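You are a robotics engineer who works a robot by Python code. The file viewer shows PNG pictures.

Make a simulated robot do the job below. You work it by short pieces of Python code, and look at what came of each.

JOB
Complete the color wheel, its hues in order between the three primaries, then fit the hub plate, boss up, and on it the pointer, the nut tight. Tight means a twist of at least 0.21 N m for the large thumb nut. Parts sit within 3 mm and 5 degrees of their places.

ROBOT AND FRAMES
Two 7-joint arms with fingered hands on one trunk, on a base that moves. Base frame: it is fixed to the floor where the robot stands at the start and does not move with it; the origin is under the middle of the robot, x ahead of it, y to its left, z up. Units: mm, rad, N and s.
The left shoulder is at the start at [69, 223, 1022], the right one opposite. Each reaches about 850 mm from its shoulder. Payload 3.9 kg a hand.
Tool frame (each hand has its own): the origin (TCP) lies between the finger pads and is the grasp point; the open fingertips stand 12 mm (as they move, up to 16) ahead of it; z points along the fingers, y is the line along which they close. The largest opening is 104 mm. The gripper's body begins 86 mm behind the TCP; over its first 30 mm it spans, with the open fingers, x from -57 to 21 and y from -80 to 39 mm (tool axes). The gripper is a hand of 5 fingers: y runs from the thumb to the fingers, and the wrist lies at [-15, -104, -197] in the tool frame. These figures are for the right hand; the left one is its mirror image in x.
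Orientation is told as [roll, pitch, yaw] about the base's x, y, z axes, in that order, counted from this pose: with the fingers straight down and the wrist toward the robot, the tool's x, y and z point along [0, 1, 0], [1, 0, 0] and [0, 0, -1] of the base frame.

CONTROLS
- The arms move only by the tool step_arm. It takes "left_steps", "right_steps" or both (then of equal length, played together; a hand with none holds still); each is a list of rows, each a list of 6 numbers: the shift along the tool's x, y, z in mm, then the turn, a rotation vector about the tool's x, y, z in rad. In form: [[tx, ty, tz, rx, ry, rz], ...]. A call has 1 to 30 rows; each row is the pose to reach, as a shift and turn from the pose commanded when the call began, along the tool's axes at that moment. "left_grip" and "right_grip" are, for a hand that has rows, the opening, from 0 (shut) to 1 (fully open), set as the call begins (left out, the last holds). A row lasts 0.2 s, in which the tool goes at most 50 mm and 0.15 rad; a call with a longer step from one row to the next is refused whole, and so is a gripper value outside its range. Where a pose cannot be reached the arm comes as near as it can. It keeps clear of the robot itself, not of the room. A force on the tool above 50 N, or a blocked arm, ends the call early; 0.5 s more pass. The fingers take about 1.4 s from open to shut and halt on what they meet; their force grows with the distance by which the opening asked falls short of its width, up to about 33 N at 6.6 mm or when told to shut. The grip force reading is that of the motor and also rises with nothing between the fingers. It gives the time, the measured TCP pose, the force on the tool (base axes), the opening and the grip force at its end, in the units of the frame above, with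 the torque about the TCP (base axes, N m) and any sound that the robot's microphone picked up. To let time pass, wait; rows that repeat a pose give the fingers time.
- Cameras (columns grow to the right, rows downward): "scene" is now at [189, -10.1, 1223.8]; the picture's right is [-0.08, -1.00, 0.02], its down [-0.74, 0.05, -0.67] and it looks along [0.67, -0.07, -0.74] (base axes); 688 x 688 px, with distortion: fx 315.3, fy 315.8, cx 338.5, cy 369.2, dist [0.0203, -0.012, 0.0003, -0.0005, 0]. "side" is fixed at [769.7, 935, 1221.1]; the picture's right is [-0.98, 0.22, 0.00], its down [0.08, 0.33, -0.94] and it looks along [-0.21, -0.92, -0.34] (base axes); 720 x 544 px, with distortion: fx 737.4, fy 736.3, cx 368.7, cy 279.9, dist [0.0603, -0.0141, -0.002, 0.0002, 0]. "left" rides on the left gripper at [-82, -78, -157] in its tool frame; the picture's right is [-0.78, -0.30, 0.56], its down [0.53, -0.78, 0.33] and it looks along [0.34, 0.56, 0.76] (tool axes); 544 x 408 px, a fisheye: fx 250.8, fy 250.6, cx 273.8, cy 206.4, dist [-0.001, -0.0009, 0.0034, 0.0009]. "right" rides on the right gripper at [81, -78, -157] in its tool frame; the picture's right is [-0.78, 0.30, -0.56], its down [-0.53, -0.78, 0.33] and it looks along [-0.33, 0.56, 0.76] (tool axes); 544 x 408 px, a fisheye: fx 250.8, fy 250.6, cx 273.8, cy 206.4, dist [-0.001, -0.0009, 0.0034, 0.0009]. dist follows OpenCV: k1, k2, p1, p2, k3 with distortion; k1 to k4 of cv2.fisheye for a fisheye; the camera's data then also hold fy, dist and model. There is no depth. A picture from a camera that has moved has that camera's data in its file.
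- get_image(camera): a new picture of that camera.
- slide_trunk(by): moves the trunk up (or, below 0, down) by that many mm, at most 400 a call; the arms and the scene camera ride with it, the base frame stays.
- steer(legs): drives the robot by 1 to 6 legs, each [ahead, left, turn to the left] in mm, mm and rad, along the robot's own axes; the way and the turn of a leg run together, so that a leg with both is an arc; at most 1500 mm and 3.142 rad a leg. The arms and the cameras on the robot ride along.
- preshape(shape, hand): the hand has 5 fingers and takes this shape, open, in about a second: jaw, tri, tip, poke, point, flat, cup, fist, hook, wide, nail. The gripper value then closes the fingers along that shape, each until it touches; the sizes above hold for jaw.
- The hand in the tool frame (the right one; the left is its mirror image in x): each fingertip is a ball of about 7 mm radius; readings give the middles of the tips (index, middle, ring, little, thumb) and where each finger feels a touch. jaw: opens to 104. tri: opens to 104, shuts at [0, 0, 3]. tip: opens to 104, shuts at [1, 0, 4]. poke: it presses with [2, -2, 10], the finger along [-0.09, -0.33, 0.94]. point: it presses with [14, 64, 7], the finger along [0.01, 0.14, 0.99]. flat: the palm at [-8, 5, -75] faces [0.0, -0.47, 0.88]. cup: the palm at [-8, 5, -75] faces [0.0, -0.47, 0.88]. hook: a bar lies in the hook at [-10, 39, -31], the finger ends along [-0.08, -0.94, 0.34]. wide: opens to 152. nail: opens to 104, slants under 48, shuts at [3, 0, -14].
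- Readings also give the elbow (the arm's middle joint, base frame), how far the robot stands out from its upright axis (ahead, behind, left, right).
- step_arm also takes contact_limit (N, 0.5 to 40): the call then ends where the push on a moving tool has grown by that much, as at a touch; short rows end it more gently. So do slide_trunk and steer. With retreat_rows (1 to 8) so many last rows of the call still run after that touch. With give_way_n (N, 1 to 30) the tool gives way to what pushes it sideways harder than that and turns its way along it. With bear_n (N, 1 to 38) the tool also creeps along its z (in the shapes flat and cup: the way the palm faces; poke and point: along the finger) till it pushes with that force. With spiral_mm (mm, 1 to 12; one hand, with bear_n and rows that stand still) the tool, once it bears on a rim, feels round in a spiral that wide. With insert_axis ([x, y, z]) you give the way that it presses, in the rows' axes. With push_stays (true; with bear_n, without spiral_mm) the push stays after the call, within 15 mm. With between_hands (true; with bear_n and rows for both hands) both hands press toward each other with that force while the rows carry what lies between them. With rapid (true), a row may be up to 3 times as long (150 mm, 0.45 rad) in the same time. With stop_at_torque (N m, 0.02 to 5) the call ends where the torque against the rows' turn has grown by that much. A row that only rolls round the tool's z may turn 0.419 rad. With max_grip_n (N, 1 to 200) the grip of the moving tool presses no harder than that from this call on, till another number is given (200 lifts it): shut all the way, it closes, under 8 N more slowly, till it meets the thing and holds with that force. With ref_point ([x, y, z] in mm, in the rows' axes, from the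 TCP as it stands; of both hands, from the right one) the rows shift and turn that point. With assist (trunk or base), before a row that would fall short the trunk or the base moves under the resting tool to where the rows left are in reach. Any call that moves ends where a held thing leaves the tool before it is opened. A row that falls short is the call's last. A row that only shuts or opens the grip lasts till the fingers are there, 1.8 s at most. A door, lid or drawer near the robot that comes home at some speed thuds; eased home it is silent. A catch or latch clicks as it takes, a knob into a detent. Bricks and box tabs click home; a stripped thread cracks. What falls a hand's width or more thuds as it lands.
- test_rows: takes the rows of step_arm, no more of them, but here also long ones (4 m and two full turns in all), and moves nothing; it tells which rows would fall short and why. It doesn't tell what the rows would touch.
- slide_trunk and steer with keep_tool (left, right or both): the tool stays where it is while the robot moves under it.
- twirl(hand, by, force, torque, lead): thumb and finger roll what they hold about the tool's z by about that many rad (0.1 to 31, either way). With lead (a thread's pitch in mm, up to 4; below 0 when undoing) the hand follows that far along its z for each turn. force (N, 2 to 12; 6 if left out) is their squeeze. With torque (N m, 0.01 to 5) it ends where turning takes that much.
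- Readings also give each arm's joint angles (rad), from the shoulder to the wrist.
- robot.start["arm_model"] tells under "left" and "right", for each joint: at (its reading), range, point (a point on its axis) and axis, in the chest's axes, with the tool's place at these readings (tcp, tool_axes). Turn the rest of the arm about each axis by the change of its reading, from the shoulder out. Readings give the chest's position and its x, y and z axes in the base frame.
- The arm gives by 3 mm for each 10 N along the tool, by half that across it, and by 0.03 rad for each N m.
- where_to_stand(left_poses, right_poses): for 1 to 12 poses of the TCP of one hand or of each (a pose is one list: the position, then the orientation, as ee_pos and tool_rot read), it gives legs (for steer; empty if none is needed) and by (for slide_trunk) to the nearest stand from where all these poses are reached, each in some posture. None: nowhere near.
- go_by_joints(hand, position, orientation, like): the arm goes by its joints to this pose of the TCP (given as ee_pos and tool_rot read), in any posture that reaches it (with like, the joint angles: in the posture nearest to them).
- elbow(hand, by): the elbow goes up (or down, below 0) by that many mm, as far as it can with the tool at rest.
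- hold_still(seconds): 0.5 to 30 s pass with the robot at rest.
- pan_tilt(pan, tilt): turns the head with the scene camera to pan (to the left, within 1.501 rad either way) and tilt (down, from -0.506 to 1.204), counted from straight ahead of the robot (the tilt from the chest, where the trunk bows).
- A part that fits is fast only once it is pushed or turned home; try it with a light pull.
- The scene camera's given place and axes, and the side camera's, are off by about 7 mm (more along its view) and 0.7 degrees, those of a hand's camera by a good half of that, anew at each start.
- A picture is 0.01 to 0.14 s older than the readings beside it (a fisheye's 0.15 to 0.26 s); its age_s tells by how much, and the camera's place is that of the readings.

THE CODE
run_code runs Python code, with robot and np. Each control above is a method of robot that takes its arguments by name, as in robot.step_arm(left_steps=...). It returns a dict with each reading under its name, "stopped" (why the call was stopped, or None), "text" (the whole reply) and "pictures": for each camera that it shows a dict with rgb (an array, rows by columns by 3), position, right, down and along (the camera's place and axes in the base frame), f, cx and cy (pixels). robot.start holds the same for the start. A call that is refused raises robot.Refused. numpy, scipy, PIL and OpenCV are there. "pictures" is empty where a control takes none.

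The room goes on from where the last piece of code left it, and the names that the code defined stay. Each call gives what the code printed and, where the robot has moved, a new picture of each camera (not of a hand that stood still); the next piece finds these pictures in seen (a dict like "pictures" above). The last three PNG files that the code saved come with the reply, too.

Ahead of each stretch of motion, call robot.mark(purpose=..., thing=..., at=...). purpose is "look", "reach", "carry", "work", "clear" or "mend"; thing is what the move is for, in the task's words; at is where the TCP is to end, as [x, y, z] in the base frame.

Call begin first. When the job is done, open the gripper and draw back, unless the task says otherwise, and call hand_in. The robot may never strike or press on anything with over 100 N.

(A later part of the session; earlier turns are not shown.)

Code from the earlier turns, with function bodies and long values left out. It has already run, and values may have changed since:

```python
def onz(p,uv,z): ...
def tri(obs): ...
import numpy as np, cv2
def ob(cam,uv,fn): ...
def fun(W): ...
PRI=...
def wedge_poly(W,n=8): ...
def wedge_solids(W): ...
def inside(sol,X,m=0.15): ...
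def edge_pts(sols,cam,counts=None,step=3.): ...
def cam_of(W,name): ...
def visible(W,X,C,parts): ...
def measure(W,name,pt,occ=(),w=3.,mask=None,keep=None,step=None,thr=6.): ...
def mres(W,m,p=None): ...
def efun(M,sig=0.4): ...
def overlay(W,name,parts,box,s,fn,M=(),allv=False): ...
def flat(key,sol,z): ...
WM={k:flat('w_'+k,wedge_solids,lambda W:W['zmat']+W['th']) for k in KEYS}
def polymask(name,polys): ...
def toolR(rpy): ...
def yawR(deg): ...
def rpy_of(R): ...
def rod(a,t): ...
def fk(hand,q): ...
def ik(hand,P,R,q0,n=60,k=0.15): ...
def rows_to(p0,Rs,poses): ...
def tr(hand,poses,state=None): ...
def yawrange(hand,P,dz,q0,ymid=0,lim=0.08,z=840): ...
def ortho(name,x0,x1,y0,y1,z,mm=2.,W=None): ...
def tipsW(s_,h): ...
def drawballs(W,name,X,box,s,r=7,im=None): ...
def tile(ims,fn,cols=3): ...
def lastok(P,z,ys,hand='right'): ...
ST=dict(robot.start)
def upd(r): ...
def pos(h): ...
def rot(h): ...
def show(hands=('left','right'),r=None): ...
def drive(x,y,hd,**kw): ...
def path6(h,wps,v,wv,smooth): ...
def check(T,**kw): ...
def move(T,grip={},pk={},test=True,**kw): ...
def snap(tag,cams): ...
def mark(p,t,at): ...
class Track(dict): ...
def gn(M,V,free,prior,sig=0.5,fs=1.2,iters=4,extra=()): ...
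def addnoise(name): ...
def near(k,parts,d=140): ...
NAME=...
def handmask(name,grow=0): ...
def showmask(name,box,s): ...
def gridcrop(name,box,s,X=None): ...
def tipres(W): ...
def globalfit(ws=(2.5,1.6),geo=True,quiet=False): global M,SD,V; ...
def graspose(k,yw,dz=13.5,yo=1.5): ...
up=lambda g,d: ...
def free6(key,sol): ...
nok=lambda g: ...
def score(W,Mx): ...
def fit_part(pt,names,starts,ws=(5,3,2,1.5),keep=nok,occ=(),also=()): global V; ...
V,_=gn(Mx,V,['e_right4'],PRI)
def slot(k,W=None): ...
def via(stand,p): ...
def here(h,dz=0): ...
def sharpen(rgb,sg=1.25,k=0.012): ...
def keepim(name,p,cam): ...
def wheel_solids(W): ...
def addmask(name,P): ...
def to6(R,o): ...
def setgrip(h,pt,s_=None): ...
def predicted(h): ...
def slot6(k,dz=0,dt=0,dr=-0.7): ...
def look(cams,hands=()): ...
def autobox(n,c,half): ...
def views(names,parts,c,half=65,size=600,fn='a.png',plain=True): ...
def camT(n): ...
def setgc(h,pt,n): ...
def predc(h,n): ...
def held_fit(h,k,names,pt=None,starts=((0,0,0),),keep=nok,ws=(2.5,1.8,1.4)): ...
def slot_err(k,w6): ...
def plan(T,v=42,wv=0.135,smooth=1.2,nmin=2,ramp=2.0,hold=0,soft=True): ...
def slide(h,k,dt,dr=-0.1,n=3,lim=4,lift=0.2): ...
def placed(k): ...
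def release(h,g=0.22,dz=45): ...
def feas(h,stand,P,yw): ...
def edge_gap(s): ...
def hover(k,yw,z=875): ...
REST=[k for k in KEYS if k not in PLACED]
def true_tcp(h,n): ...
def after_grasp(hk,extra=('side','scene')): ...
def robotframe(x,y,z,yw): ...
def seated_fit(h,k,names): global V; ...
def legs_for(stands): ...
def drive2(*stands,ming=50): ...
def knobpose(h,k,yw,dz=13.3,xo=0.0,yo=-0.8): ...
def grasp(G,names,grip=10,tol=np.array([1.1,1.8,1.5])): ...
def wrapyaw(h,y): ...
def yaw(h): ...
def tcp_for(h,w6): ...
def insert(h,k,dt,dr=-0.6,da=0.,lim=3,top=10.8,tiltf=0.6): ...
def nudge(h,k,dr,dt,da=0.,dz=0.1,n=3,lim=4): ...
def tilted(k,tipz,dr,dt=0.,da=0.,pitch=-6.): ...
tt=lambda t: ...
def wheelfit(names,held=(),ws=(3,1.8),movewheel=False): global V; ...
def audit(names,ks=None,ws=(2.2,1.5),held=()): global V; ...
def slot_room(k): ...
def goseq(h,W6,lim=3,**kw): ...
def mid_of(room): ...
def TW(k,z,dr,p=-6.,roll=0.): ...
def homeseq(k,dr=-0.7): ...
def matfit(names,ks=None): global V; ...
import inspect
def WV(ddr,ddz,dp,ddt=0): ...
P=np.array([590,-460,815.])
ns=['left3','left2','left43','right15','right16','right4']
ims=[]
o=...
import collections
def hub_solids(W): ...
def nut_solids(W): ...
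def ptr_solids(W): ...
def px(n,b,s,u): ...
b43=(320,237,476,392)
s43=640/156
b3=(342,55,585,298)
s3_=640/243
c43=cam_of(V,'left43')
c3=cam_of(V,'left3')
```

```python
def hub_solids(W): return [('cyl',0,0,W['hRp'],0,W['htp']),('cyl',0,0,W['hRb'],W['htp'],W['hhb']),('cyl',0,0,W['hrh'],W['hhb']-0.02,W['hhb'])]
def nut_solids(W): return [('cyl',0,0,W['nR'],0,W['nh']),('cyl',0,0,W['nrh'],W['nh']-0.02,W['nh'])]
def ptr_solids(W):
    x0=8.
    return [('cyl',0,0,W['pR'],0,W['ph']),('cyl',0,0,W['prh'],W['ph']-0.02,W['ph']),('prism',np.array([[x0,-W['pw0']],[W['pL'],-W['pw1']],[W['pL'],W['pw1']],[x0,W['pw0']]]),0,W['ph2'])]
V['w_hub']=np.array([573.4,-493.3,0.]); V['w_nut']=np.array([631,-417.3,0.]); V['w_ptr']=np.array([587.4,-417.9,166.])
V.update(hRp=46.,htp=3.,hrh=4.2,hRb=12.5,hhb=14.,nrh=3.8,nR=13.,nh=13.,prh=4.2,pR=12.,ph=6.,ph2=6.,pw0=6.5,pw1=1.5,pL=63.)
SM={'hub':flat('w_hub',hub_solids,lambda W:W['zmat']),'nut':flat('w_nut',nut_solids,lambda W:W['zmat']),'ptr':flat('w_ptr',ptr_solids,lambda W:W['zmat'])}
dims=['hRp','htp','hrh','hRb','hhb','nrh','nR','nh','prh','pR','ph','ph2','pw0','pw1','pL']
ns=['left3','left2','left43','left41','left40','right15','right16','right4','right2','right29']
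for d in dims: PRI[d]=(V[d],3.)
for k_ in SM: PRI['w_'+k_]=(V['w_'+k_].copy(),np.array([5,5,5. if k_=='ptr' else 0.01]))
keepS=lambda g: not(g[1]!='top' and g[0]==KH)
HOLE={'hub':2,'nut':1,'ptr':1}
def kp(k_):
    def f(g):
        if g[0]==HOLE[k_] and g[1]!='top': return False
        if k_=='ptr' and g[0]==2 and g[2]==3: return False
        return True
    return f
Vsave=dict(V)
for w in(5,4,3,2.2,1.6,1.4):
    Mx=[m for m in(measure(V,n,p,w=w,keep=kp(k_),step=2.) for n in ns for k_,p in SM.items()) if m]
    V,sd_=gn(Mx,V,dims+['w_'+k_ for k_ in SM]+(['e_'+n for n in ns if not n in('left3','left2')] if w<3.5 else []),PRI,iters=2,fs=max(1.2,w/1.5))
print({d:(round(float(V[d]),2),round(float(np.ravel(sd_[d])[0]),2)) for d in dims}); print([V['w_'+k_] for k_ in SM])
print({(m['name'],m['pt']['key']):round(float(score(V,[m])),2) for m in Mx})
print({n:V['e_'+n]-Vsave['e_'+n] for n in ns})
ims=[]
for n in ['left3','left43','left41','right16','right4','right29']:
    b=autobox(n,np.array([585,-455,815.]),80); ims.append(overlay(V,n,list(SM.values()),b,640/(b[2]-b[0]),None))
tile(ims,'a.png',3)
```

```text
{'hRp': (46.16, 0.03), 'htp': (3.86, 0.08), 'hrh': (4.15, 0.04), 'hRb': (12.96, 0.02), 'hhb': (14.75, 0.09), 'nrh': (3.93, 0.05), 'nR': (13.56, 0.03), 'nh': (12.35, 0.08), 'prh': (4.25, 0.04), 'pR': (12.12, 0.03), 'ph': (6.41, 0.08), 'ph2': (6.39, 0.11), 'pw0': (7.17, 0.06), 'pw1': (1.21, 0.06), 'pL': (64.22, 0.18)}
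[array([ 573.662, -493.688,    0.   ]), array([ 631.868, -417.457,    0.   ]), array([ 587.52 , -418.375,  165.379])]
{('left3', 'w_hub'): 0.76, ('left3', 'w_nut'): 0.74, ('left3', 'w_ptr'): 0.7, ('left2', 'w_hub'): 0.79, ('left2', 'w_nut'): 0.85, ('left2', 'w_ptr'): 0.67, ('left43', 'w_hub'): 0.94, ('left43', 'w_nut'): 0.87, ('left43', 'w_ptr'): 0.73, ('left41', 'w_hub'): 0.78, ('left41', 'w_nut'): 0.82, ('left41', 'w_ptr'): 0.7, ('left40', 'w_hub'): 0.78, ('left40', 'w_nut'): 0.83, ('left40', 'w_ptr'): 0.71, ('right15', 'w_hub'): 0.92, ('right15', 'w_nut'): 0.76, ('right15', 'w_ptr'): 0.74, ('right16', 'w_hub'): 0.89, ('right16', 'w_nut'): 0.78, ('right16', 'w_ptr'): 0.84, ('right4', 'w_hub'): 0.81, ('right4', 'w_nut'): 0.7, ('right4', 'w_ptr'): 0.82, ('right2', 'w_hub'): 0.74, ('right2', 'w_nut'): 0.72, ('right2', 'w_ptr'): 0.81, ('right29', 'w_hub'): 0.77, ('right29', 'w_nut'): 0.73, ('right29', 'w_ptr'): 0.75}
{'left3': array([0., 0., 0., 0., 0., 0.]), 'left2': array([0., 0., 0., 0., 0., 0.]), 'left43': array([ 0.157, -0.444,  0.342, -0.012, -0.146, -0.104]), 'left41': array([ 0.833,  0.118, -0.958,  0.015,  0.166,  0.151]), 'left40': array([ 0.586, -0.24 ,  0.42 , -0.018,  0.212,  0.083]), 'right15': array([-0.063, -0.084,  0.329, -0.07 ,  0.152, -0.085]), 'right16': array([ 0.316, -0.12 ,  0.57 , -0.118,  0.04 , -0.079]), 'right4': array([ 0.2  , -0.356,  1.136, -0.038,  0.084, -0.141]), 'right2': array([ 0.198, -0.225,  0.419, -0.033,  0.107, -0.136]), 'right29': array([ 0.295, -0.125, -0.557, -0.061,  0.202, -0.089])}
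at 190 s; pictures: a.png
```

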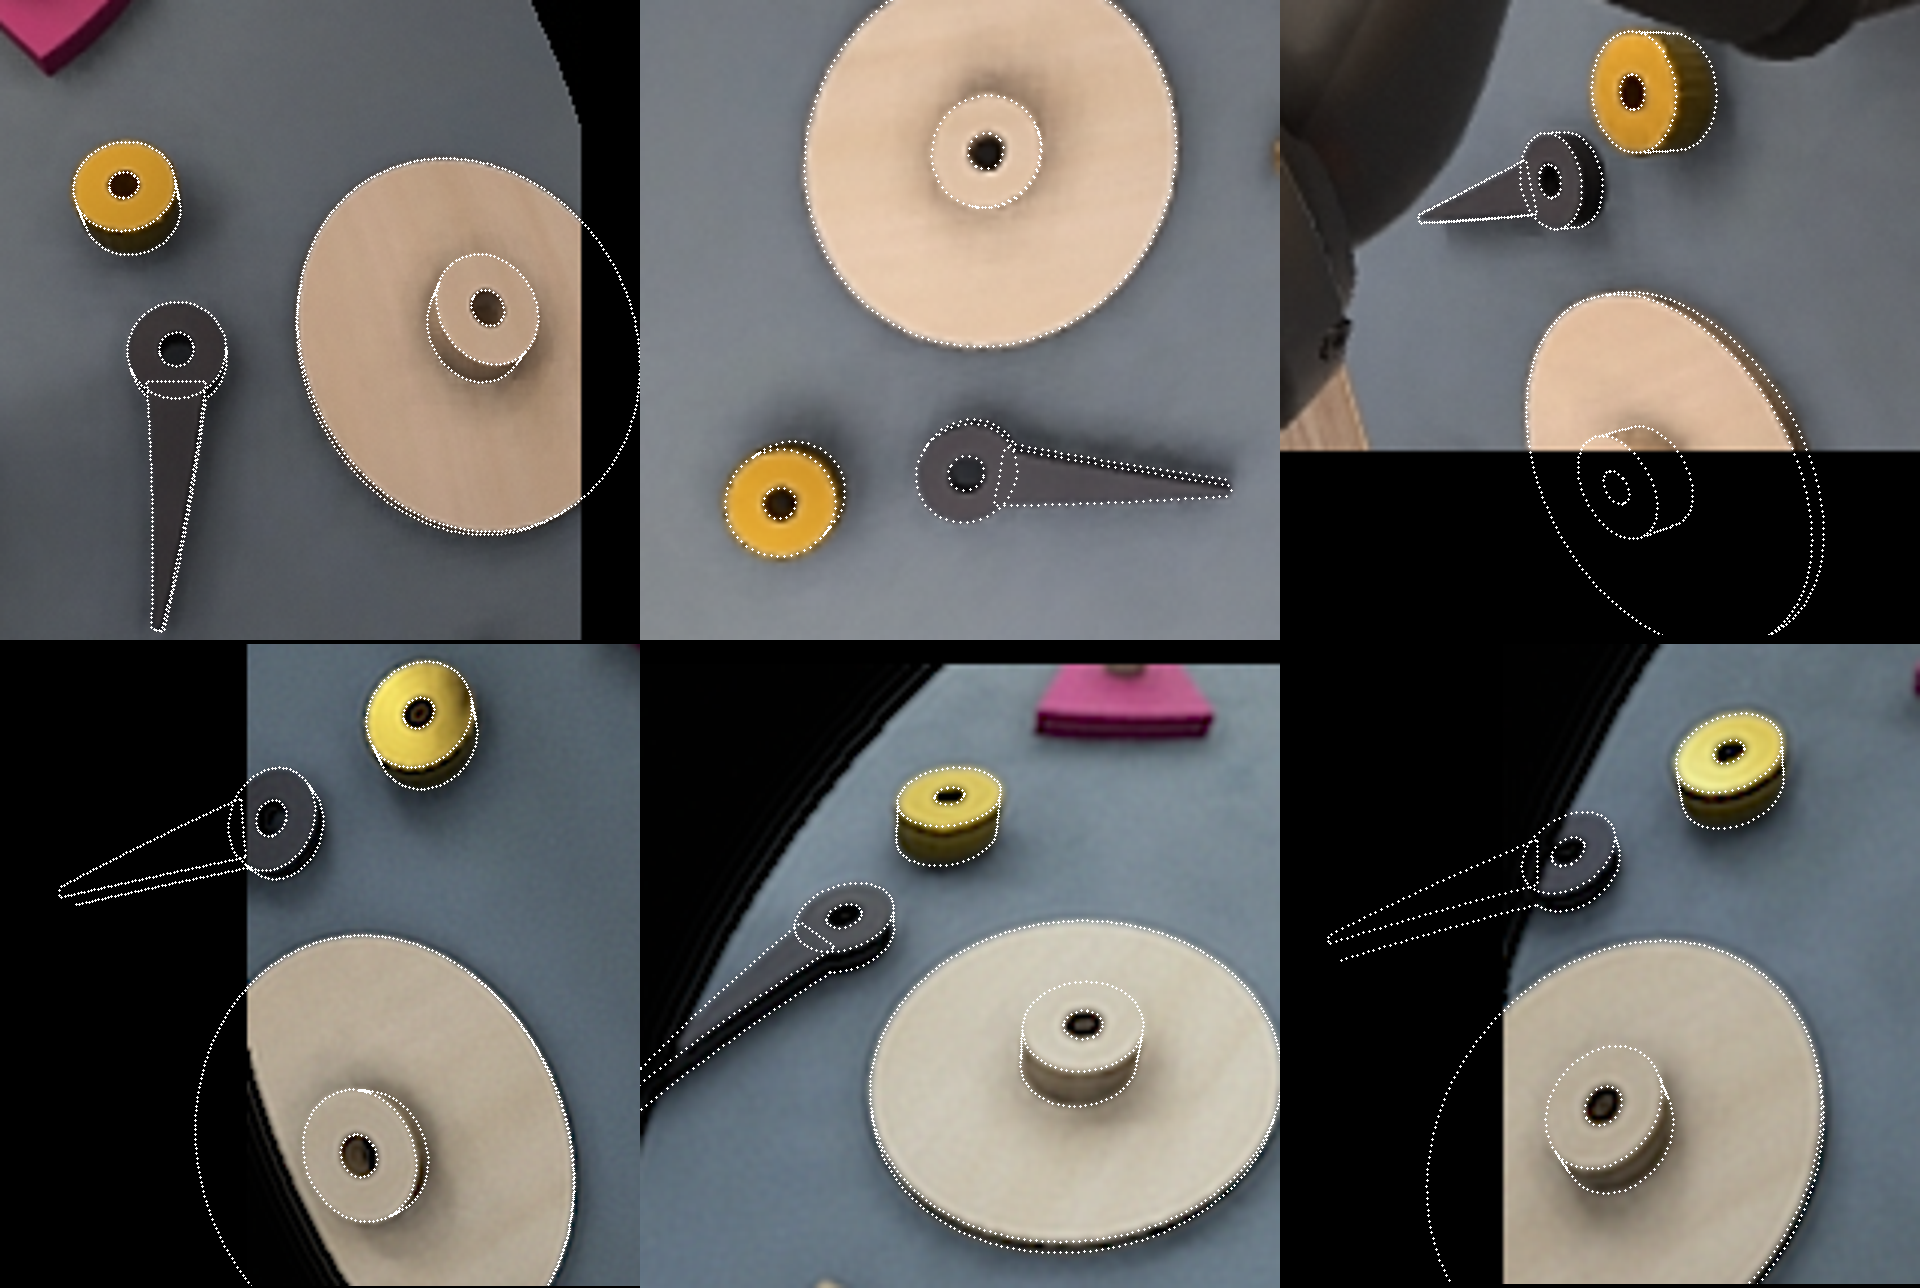

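```python
gp=(560.3,-648.4,831); hp=(573.7,-493.7,825); gs=slot6('g')[:3]+[0,0,12]; stud=(*V['wh'][:2],850)
print(gs)
for st in((20,-440,-5.4),(40,-470,-5.4),(10,-400,-5.4),(50,-380,-5.4)):
    print(st,round(edge_gap(st)))
    for y in(-70,-80,-90): print('  ',feas('right',st,gp,y))
    for y in(-15,-35): print('  ',feas('left',st,hp,y))
for st in((120,300,-5.4),(120,350,-5.4),(130,260,-5.4)):
    print(st,round(edge_gap(st)))
    for y in(8.5,18.5,28.5): print('  ',feas('right',st,gs,y))
    for y in(-15,-35): print('  ',feas('left',st,stud,y))
```

```text
[626.291 282.84  843.761]
(20, -440, -5.4) 127
   right yaw -70: err 0 margin 0.42 q [ 1.74  0.32 -2.01  1.44 -1.94  1.59 -0.84] elbow [ 337. -777. 1142.] wrist [ 510. -555. 1028.] reach 500
   right yaw -80: err 0 margin 0.37 q [ 1.74  0.27 -2.02  1.35 -1.84  1.64 -0.74] elbow [ 343. -760. 1142.] wrist [ 527. -548. 1028.] reach 517
   right yaw -90: err 0 margin 0.32 q [ 1.73  0.22 -2.03  1.24 -1.75  1.69 -0.65] elbow [ 348. -745. 1139.] wrist [ 545. -544. 1028.] reach 535
   left yaw -15: err 0 margin 0.65 q [ 1.21  0.29 -1.28  1.55  0.59 -1.36  1.03] elbow [ 371. -170.  990.] wrist [ 477. -452. 1022.] reach 478
   left yaw -35: err 0 margin 0.74 q [ 1.16  0.33 -1.18  1.54  0.74 -1.2   0.59] elbow [ 362. -153.  978.] wrist [ 497. -421. 1022.] reach 481
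(40, -470, -5.4) 105
   right yaw -70: err 0 margin 0.40 q [ 1.76  0.27 -2.03  1.5  -1.89  1.61 -0.75] elbow [ 362. -790. 1149.] wrist [ 510. -555. 1028.] reach 488
   right yaw -80: err 0 margin 0.35 q [ 1.76  0.22 -2.04  1.41 -1.79  1.66 -0.65] elbow [ 367. -775. 1149.] wrist [ 527. -548. 1028.] reach 506
   right yaw -90: err 0 margin 0.31 q [ 1.75  0.18 -2.05  1.31 -1.7   1.7  -0.55] elbow [ 371. -762. 1146.] wrist [ 545. -544. 1028.] reach 524
   left yaw -15: err 0 margin 0.63 q [ 1.2   0.39 -1.3   1.7   0.6  -1.38  1.07] elbow [ 384. -165.  991.] wrist [ 477. -452. 1022.] reach 446
   left yaw -35: err 0 margin 0.80 q [ 1.14  0.44 -1.19  1.68  0.75 -1.21  0.63] elbow [ 372. -149.  978.] wrist [ 497. -421. 1022.] reach 451
(10, -400, -5.4) 141
   right yaw -70: err 0 margin 0.44 q [ 1.72  0.41 -1.98  1.43 -1.99  1.57 -0.93] elbow [ 317. -762. 1136.] wrist [ 510. -555. 1028.] reach 502
   right yaw -80: err 0 margin 0.39 q [ 1.72  0.35 -2.    1.33 -1.9   1.62 -0.82] elbow [ 324. -745. 1137.] wrist [ 527. -548. 1028.] reach 520
   right yaw -90: err 0 margin 0.34 q [ 1.72  0.3  -2.01  1.23 -1.8   1.67 -0.73] elbow [ 330. -729. 1135.] wrist [ 545. -544. 1028.] reach 538
   left yaw -15: err 0 margin 0.56 q [ 1.23  0.16 -1.28  1.41  0.57 -1.34  1.02] elbow [ 365. -172.  992.] wrist [ 477. -452. 1022.] reach 507
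   left yaw -35: err 0 margin 0.61 q [ 1.18  0.21 -1.19  1.4   0.72 -1.19  0.58] elbow [ 360. -154.  982.] wrist [ 497. -421. 1022.] reach 508
(50, -380, -5.4) 103
   right yaw -70: err 0 margin 0.41 q [ 1.74  0.53 -1.99  1.63 -2.02  1.6  -0.85] elbow [ 337. -777. 1141.] wrist [ 510. -555. 1028.] reach 461
   right yaw -80: err 0 margin 0.37 q [ 1.75  0.47 -2.02  1.55 -1.92  1.64 -0.73] elbow [ 346. -761. 1145.] wrist [ 527. -548. 1028.] reach 478
   right yaw -90: err 0 margin 0.33 q [ 1.76  0.42 -2.04  1.46 -1.81  1.68 -0.62] elbow [ 354. -747. 1146.] wrist [ 545. -544. 1028.] reach 496
   left yaw -15: err 0 margin 0.54 q [ 1.24  0.14 -1.36  1.51  0.57 -1.41  1.15] elbow [ 407. -158.  995.] wrist [ 477. -452. 1022.] reach 487
   left yaw -35: err 0 margin 0.60 q [ 1.19  0.2  -1.26  1.52  0.68 -1.24  0.73] elbow [ 400. -137.  981.] wrist [ 497. -421. 1022.] reach 485
(120, 300, -5.4) 98
   right yaw 8: err 0 margin 0.59 q [ 1.66  0.3  -1.84  1.74 -2.27  1.14 -1.7 ] elbow [ 441.  -27. 1121.] wrist [ 525.  253. 1041.] reach 438
   right yaw 18: err 0 margin 0.61 q [ 1.64  0.35 -1.81  1.74 -2.25  1.03 -1.91] elbow [ 435.  -42. 1114.] wrist [ 532.  235. 1041.] reach 438
   right yaw 28: err 0 margin 0.69 q [ 1.63  0.38 -1.8   1.72 -2.18  0.91 -2.14] elbow [ 431.  -53. 1113.] wrist [ 542.  220. 1041.] reach 441
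   left yaw -15: err 0 margin 0.69 q [ 1.25  0.43 -1.24  1.59  0.69 -1.32  0.93] elbow [ 468.  615. 1008.] wrist [ 604.  347. 1047.] reach 471
   left yaw -35: err 0 margin 0.83 q [ 1.2   0.46 -1.13  1.55  0.87 -1.18  0.47] elbow [459. 627. 996.] wrist [ 624.  378. 1047.] reach 479
(120, 350, -5.4) 103
   right yaw 8: err 0 margin 0.56 q [ 1.63  0.45 -1.8   1.81 -2.3   1.12 -1.79] elbow [ 421.  -23. 1111.] wrist [ 525.  253. 1041.] reach 421
   right yaw 18: err 0 margin 0.61 q [ 1.61  0.5  -1.77  1.8  -2.26  1.01 -2.01] elbow [ 413.  -36. 1106.] wrist [ 532.  235. 1041.] reach 422
   right yaw 28: err 0 margin 0.70 q [ 1.61  0.52 -1.78  1.78 -2.16  0.89 -2.24] elbow [ 409.  -44. 1108.] wrist [ 542.  220. 1041.] reach 428
   left yaw -15: err 0 margin 0.67 q [ 1.28  0.29 -1.27  1.48  0.66 -1.34  0.97] elbow [ 479.  621. 1010.] wrist [ 604.  347. 1047.] reach 492
   left yaw -35: err 0 margin 0.73 q [ 1.22  0.33 -1.16  1.46  0.82 -1.19  0.52] elbow [471. 635. 998.] wrist [ 624.  378. 1047.] reach 496
(130, 260, -5.4) 84
   right yaw 8: err 0 margin 0.58 q [ 1.69  0.18 -1.86  1.7  -2.25  1.16 -1.63] elbow [ 461.  -31. 1128.] wrist [ 525.  253. 1041.] reach 446
   right yaw 18: err 0 margin 0.61 q [ 1.66  0.23 -1.83  1.71 -2.25  1.06 -1.83] elbow [ 457.  -48. 1120.] wrist [ 532.  235. 1041.] reach 444
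   right yaw 28: err 0 margin 0.67 q [ 1.64  0.28 -1.82  1.7  -2.2   0.94 -2.05] elbow [ 453.  -60. 1116.] wrist [ 542.  220. 1041.] reach 446
   left yaw -15: err 0 margin 0.69 q [ 1.23  0.55 -1.22  1.69  0.72 -1.31  0.91] elbow [ 464.  613. 1008.] wrist [ 604.  347. 1047.] reach 448
   left yaw -35: err 0 margin 0.83 q [ 1.17  0.58 -1.11  1.64  0.91 -1.17  0.45] elbow [454. 624. 997.] wrist [ 624.  378. 1047.] reach 459
at 190 s; pictures: none, as the robot has not moved
```

```python
st=(35,-445,-5.4)
gg=knobpose('right','g',-78); print(gg)
tp=via(st,(gg[0],gg[1],960,-78)); print(tp)
T={'right':[(708,370,935,0,0,0),(700,280,960,0,0,-25),tp]}
print(check(T))
mark('reach',NAME['g'],gg)
move(T,grip={'right':0.3}); show(['right'])
drive2(st); show(['left','right'])
N=look(['scene','right','left']); 
```

```text
(np.float64(560.444461964475), np.float64(-649.148869520922), 831.4257160112992, -78)
(np.float64(669.6757474053252), np.float64(77.02215297833791), 960, np.float64(-78.84523996692597))
every row is in reach
t 193.0 stopped None base [147.3, 288.9, -0.109]
right [670.   76.7 959.7] rpy [ -0.29   0.29 -78.44] F [-0.7, -0.5, -0.1] M [-0.02, 0.01, -0.01] gap 29.8 f 0.1 q [1.96, 0.335, -1.943, 1.489, -1.709, 1.789, -0.817] elb [446.6, -57.6, 1217.3]
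legs [[-37.27, -741.51, 0.01]] least gap 70
t 197.1 stopped None base [39.4, -442.4, -0.075]
left [ 538.  -164.6  966.3] rpy [  0.06   0.29 -14.61] F [-0.3, -0.5, 0.4] M [-0.05, -0.01, 0.0] gap 22.6 f 0.1 q [1.927, 1.314, -1.772, 2.046, 1.297, -1.063, 0.639] elb [215.9, 78.4, 1157.2]
right [ 570.9 -643.1  960.8] rpy [ -0.17   0.23 -76.78] F [-0.2, 0.4, 0.4] M [0.0, -0.04, 0.01] gap 29.8 f 0.1 q [1.96, 0.333, -1.943, 1.485, -1.709, 1.789, -0.819] elb [351.3, -781.2, 1222.9]
at 197 s; pictures: scene, right, left, side
```

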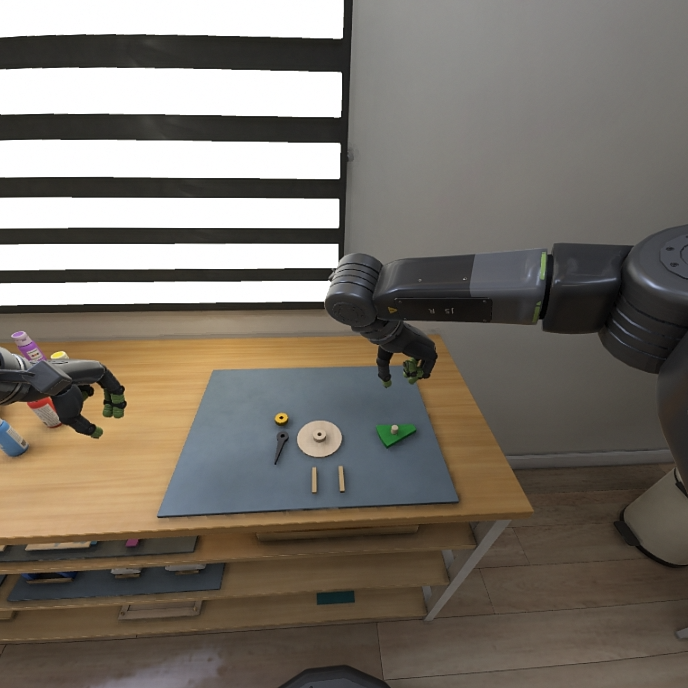

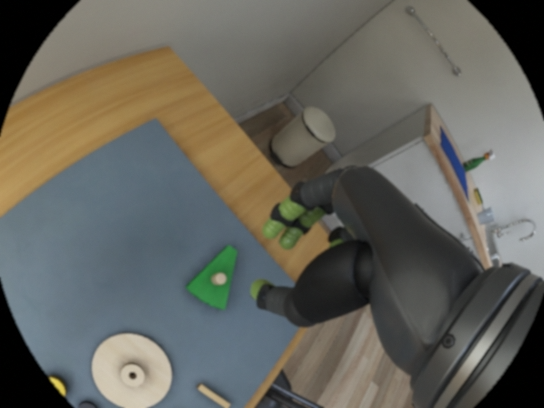

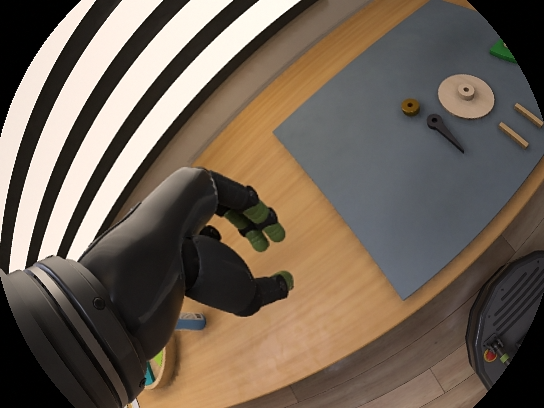

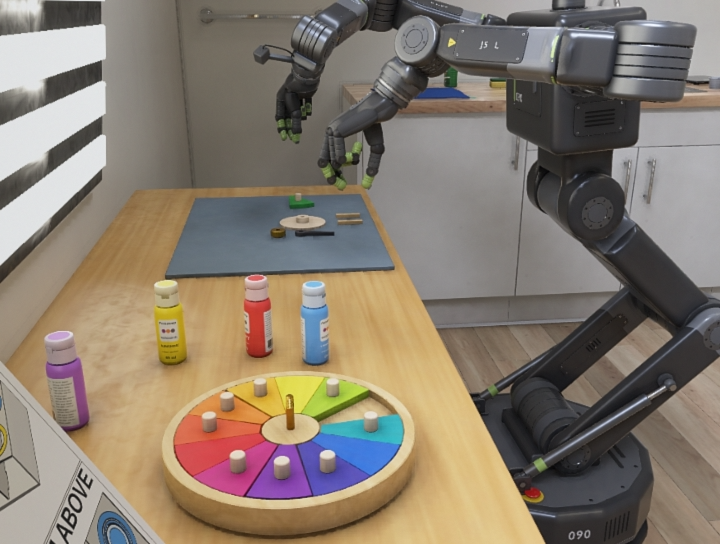

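```python
for k_ in SM:
    WM[k_]=SM[k_]
    if k_ not in REST: REST.append(k_)
print(REST)
matfit(['right'+N[0][5:],N[0]])
move({'right':[up(gg,60),up(gg,30)]},pk=dict(hold=1)); show(['right'])
N=look(['right']); matfit(N)
print(true_tcp('right',N[0])[0]-pos('right'))
views(N,[WM[k_] for k_ in REST],[560,-600,815],half=120,size=700)
```

```text
['g', 'hub', 'nut', 'ptr']
right55 [ 1.618 -1.304 -1.327  0.208  0.291  0.035] {'w_g': 0.6, 'w_hub': 0.37, 'w_nut': 0.61}
scene55 [ 0.086  0.228  0.239 -0.017 -0.029 -0.104] {'w_g': 0.83, 'w_hub': 0.79, 'w_nut': 0.91, 'w_ptr': 0.76}
t 198.6 stopped None base [39.4, -442.5, -0.075]
right [ 561.5 -650.9  861. ] rpy [  0.23   0.11 -77.92] F [0.2, -0.4, -0.5] M [-0.02, 0.01, 0.03] gap 29.8 f 0.1 q [1.799, 0.333, -2.019, 1.513, -1.817, 1.681, -0.684] elb [363.0, -781.9, 1170.3]
right56 [-0.389 -0.057  2.039 -0.057  0.163  0.324] {'w_g': 0.68, 'w_hub': 0.8}
[-0.448 -1.117 -1.609]
at 199 s; pictures: scene, right, side, a.png
```

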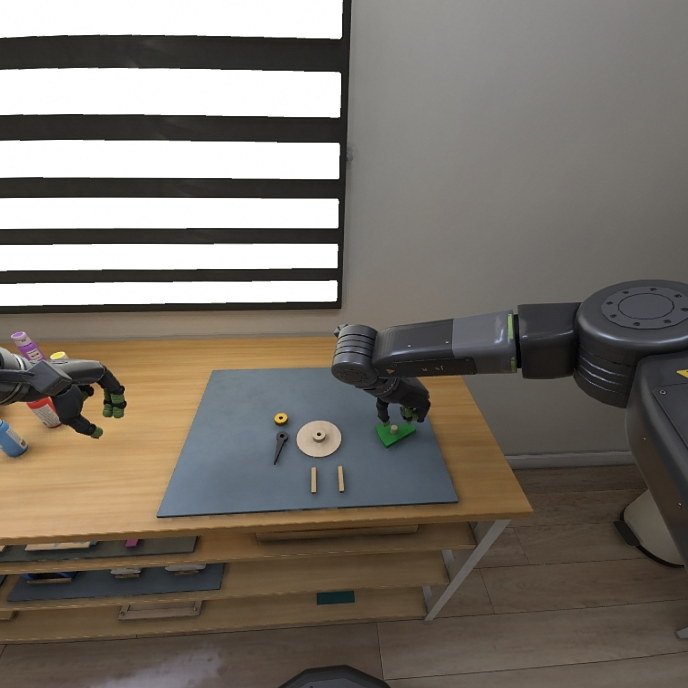

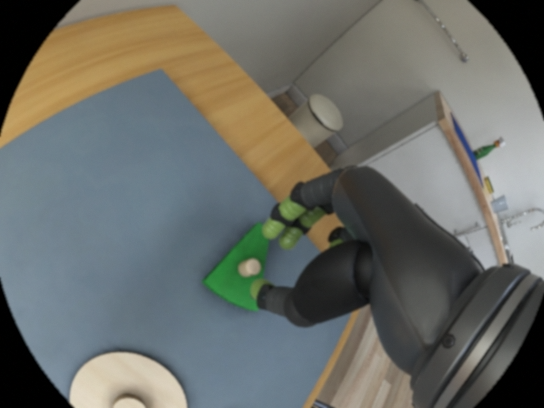

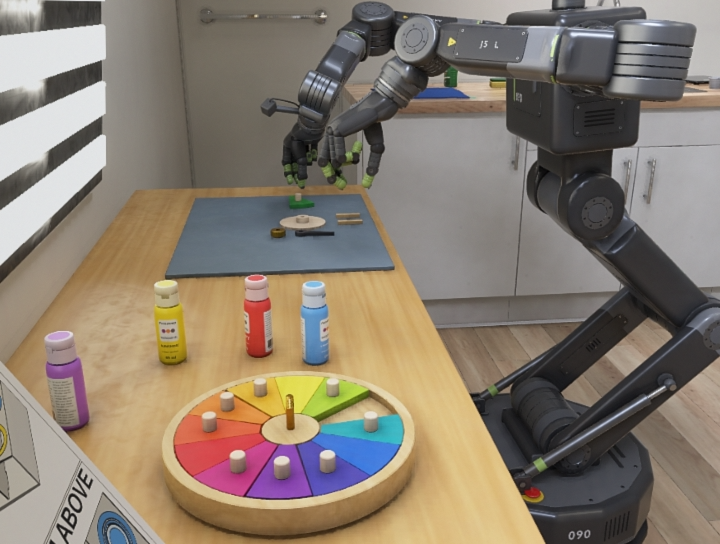

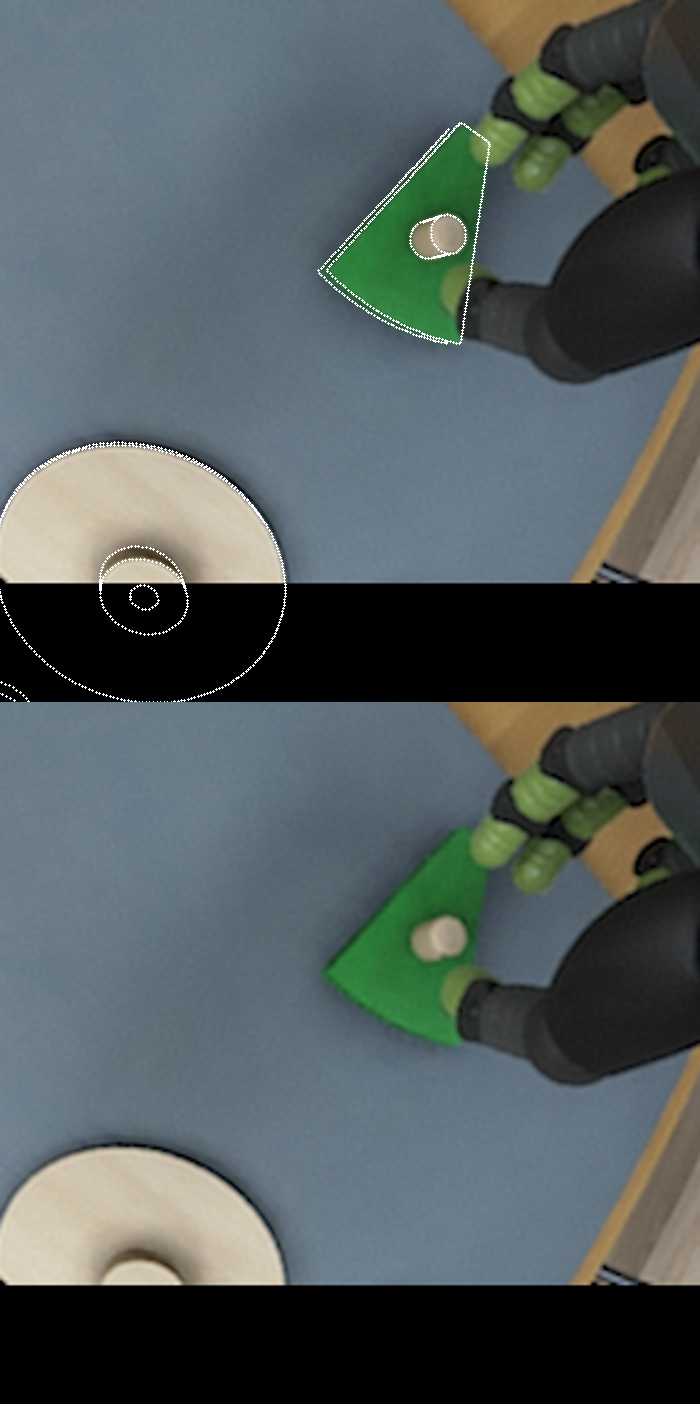

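```python
ok=grasp({'right':gg},N,grip=10)
if ok: after_grasp({'right':'g'},())
```

```text
t 200.6 stopped None base [39.4, -442.4, -0.075]
right [ 558.7 -646.1  832.5] rpy [  0.11   0.11 -77.92] F [-0.4, -0.2, 0.3] M [-0.02, -0.01, -0.01] gap 29.8 f 0.0 q [1.747, 0.314, -2.037, 1.496, -1.847, 1.649, -0.654] elb [363.9, -775.5, 1151.8]
right57 [ 1.197 -1.464 -1.255  0.078 -0.071 -0.096] {'w_g': 0.55, 'w_hub': 0.36}
right goal-true in tool [0.548 2.391 3.134]
t 202.3 stopped None base [39.4, -442.4, -0.075]
right [ 559.2 -649.2  831.7] rpy [  0.11   0.11 -77.92] F [0.0, -0.3, -0.1] M [0.02, -0.01, -0.03] gap 3.9 f 7.7 q [1.745, 0.318, -2.04, 1.494, -1.852, 1.644, -0.656] elb [364.9, -780.5, 1152.6]
right [[8.9, 10.8, 3.5], [-8.9, 7.8, 4.0], [-24.7, -7.2, -58.2], [-36.0, -8.9, -64.5], [-0.7, -10.1, 2.9]] [[5.5, 6.5, 3.6], [-3.2, 6.1, 3.7], None, None, [2.1, -4.4, 3.1]]
right58 [ 0.021 -0.425 -0.235  0.03   0.015  0.029] {'w_hub': 0.4}
g score 0.55 [-0.26   0.602  0.145  0.     0.005  0.645] in tool [ 0.758 -1.516 13.798]
at 202 s; pictures: scene, right, side, a.png
```

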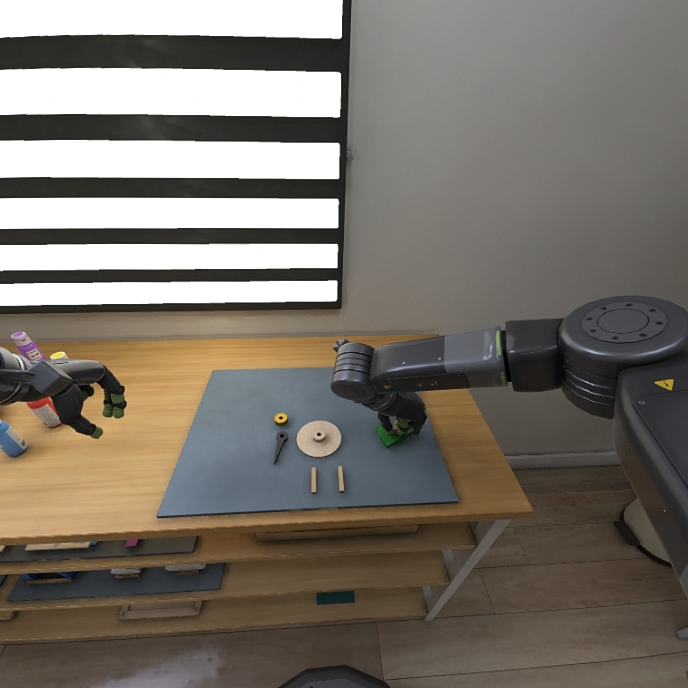

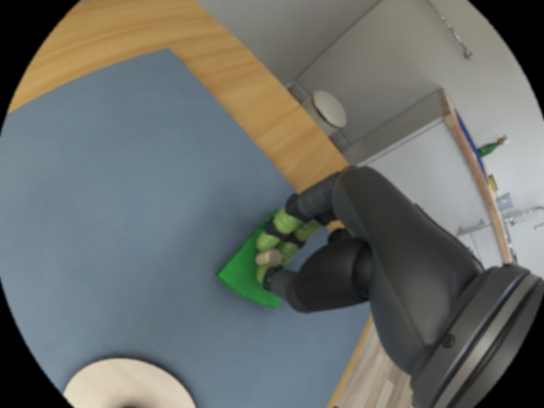

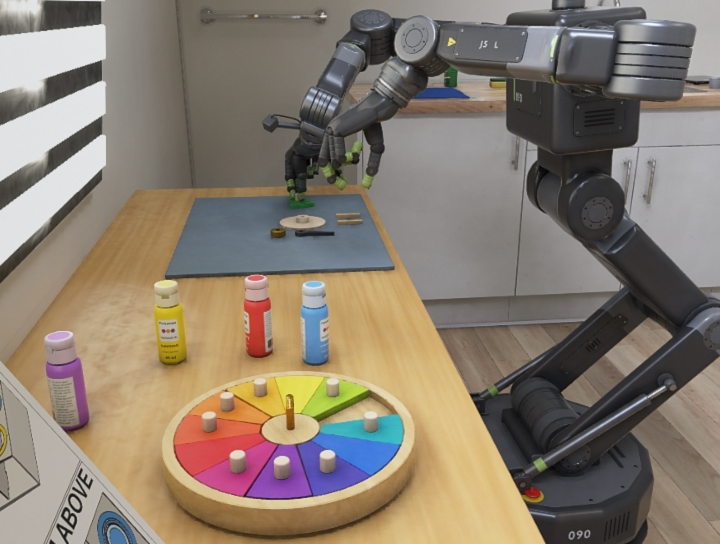

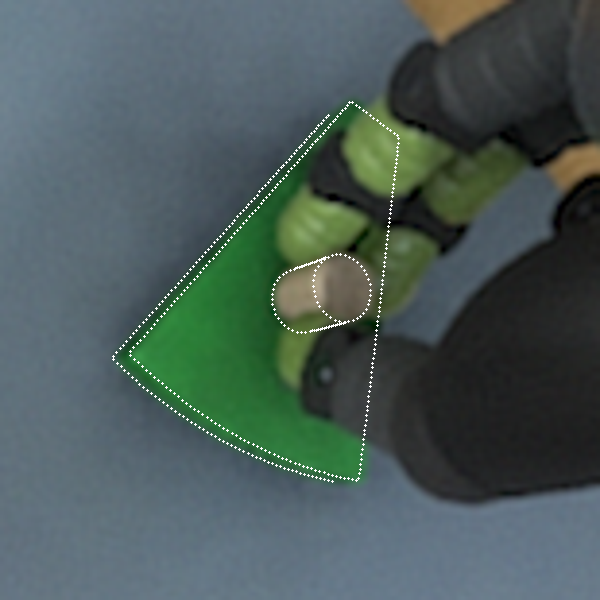

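```python
NAME.update(hub='hub plate',ptr='pointer',nut='thumb nut')
def partpose(h,k,yw,z,xo=0.,yo=-1.5):
    x,y,_=V['w_'+k]; o=np.array([x,y,0])-yawR(yw)@np.array([xo if h=='left' else -xo,yo,0]); return (o[0],o[1],z,yw)
hg=partpose('left','hub',-25,V['zmat']+V['htp']+12.0); print(hg)
rw=(545,-735,955,0)
T={'right':[here('right',25),(556,-670,915,-55),rw]}
print(check(T))
mark('carry',NAME['g'],rw)
TT={'right':T['right'],'left':[(545,-260,955,-17),(560,-390,925,-21)]}
print(check(TT))
move(TT,grip={'left':0.38},pk=dict(soft=False)); show(['left','right'])
mark('reach',NAME['hub'],hg)
move({'left':[(571,-475,885,-24.5),up(hg,30)]},pk=dict(hold=1)); show(['left'])
N=look(['left','right']); matfit(N[:1])
print(true_tcp('left',N[0])[0]-pos('left'), ST['left_fingertips'])
views(N[:1],[WM[k_] for k_ in REST],[580,-470,815],half=100,size=700)
```

```text
(np.float64(575.0211263648463), np.float64(-494.3214634197966), 824.9787183067185, -25)
every row is in reach
every row is in reach
t 206.1 stopped None base [39.4, -442.4, -0.075]
left [ 559.1 -389.5  923.9] rpy [ -0.17   0.   -20.97] F [-0.5, 0.7, -0.1] M [-0.03, 0.0, -0.01] gap 38.8 f 0.1 q [1.775, 0.689, -1.763, 1.937, 1.044, -1.093, 1.129] elb [367.5, -54.0, 1161.2]
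right [ 545.2 -734.5  953.4] rpy [-0.06  0.17 -0.52] F [-0.1, -0.2, -0.3] M [-0.01, 0.01, 0.04] gap 3.0 f 10.1 q [2.075, 0.983, -2.051, 1.93, -1.939, 0.979, -2.122] elb [217.5, -945.7, 1206.4]
t 207.8 stopped None base [39.4, -442.4, -0.075]
left [ 575.1 -494.3  855.8] rpy [  0.4    0.17 -25.04] F [1.3, 0.4, 0.6] M [0.04, 0.0, -0.03] gap 38.8 f 0.0 q [1.646, 0.363, -1.808, 1.669, 0.934, -1.021, 1.192] elb [414.7, -154.6, 1124.1]
left59 [ 0.465 -0.616 -0.392  0.08   0.053 -0.076] {'w_hub': 0.75, 'w_ptr': 0.69}
[-0.209 -1.143  0.155] [[-7.5, 27.3, 3.7], [9.4, 26.5, 2.7], [24.8, -7.2, -55.7], [37.1, -7.8, -62.4], [-0.5, -27.6, 3.1]]
at 208 s; pictures: scene, right, left, side, a.png
```

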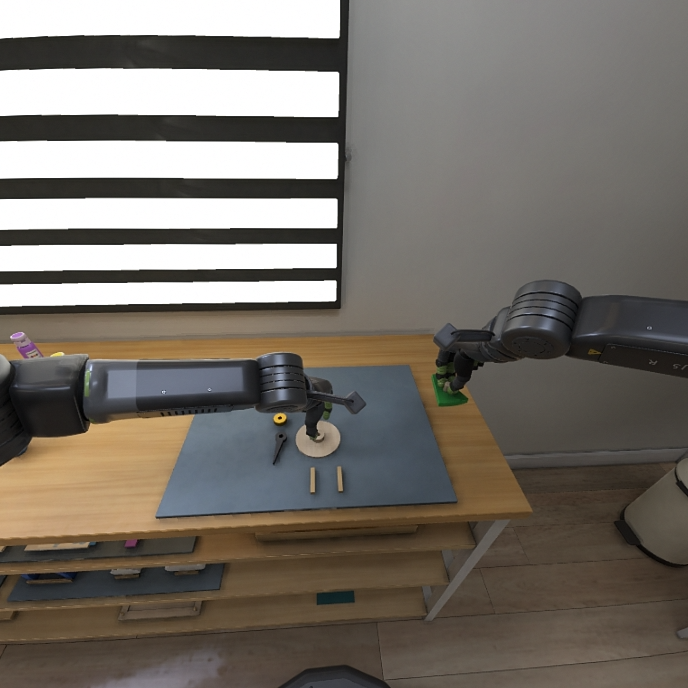

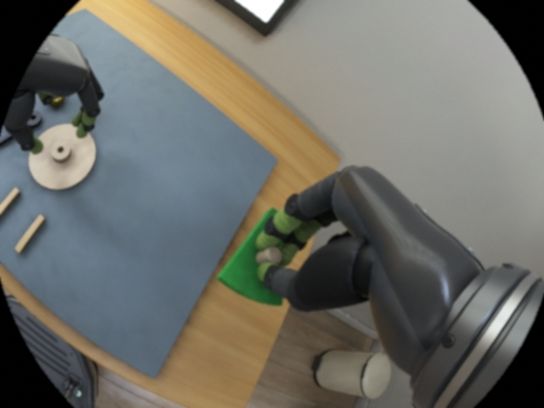

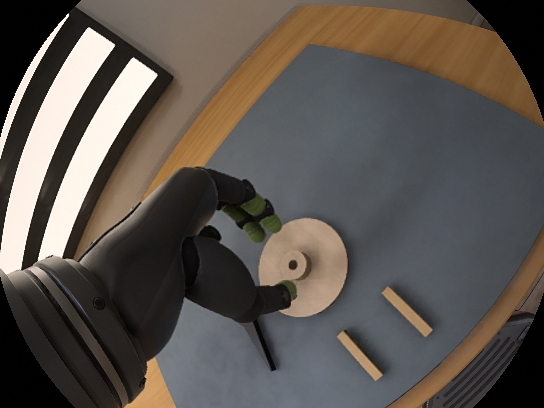

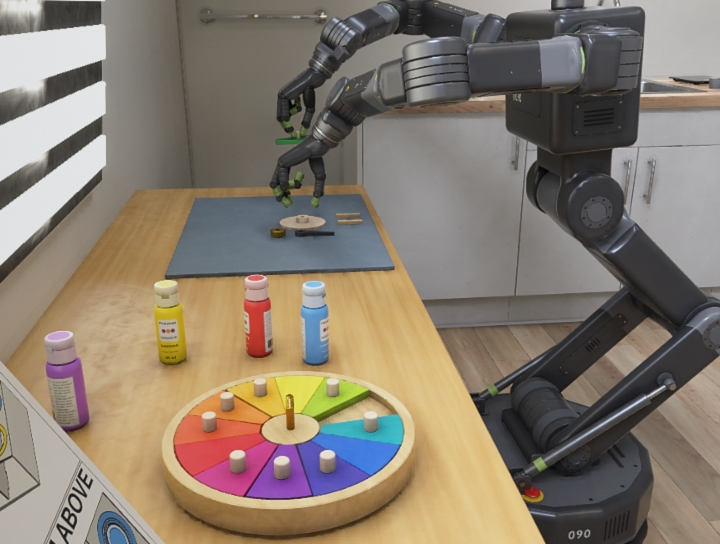

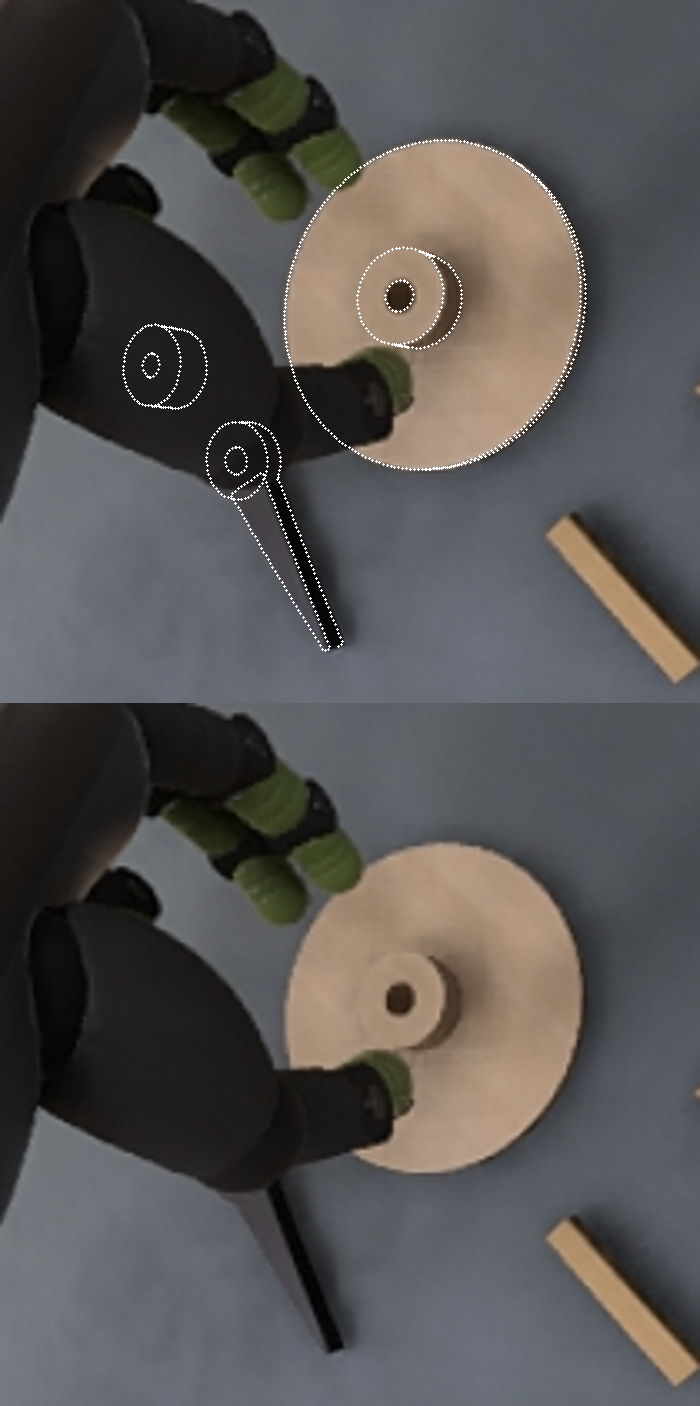

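```python
def rows_xyz(h,P,R=None):
    R=rot(h) if R is None else R
    return rows_to(pos(h),rot(h),[(np.array(p,float),R) for p in P])
d=pos('left')-true_tcp('left',N[0])[0]; g0=np.array(hg[:3])+d
Pz=[np.r_[pos('left')[:2]+(g0[:2]-pos('left')[:2])*min(1,(i+1)/3),g0[2]+z] for i,z in enumerate((26,21,16,11,7,4,2.2,1,0,-1))]
upd(robot.step_arm(left_steps=rows_xyz('left',Pz,yawR(hg[3])),contact_limit=2.5)); show(['left'])
print([l for l in ST.get('text','').split('\n')][:0])
N=look(['left','right']); matfit(N[:1])
tp_,tR_=true_tcp('left',N[0]); print(tp_,'hub in tool',(np.r_[V['w_hub'][:2],V['zmat']+V['htp']]-tp_)@tR_)
views(N[:1],[WM[k_] for k_ in REST],[574,-494,815],half=60,size=700)
```

```text
t 210.1 stopped None base [39.4, -442.4, -0.075]
left [ 574.7 -494.7  825.2] rpy [  0.11  -0.4  -25.04] F [0.2, -0.2, 1.4] M [0.03, 0.06, 0.01] gap 39.2 f 0.2 q [1.581, 0.361, -1.822, 1.653, 0.848, -0.988, 1.227] elb [409.6, -153.2, 1105.7]
[]
left60 [-0.853 -0.708 -1.425  0.132 -0.047 -0.093] {'w_hub': 0.69, 'w_ptr': 0.68}
[ 574.935 -495.173  827.134] hub in tool [ 0.792 -1.921 14.138]
at 210 s; pictures: scene, left, side, a.png
```

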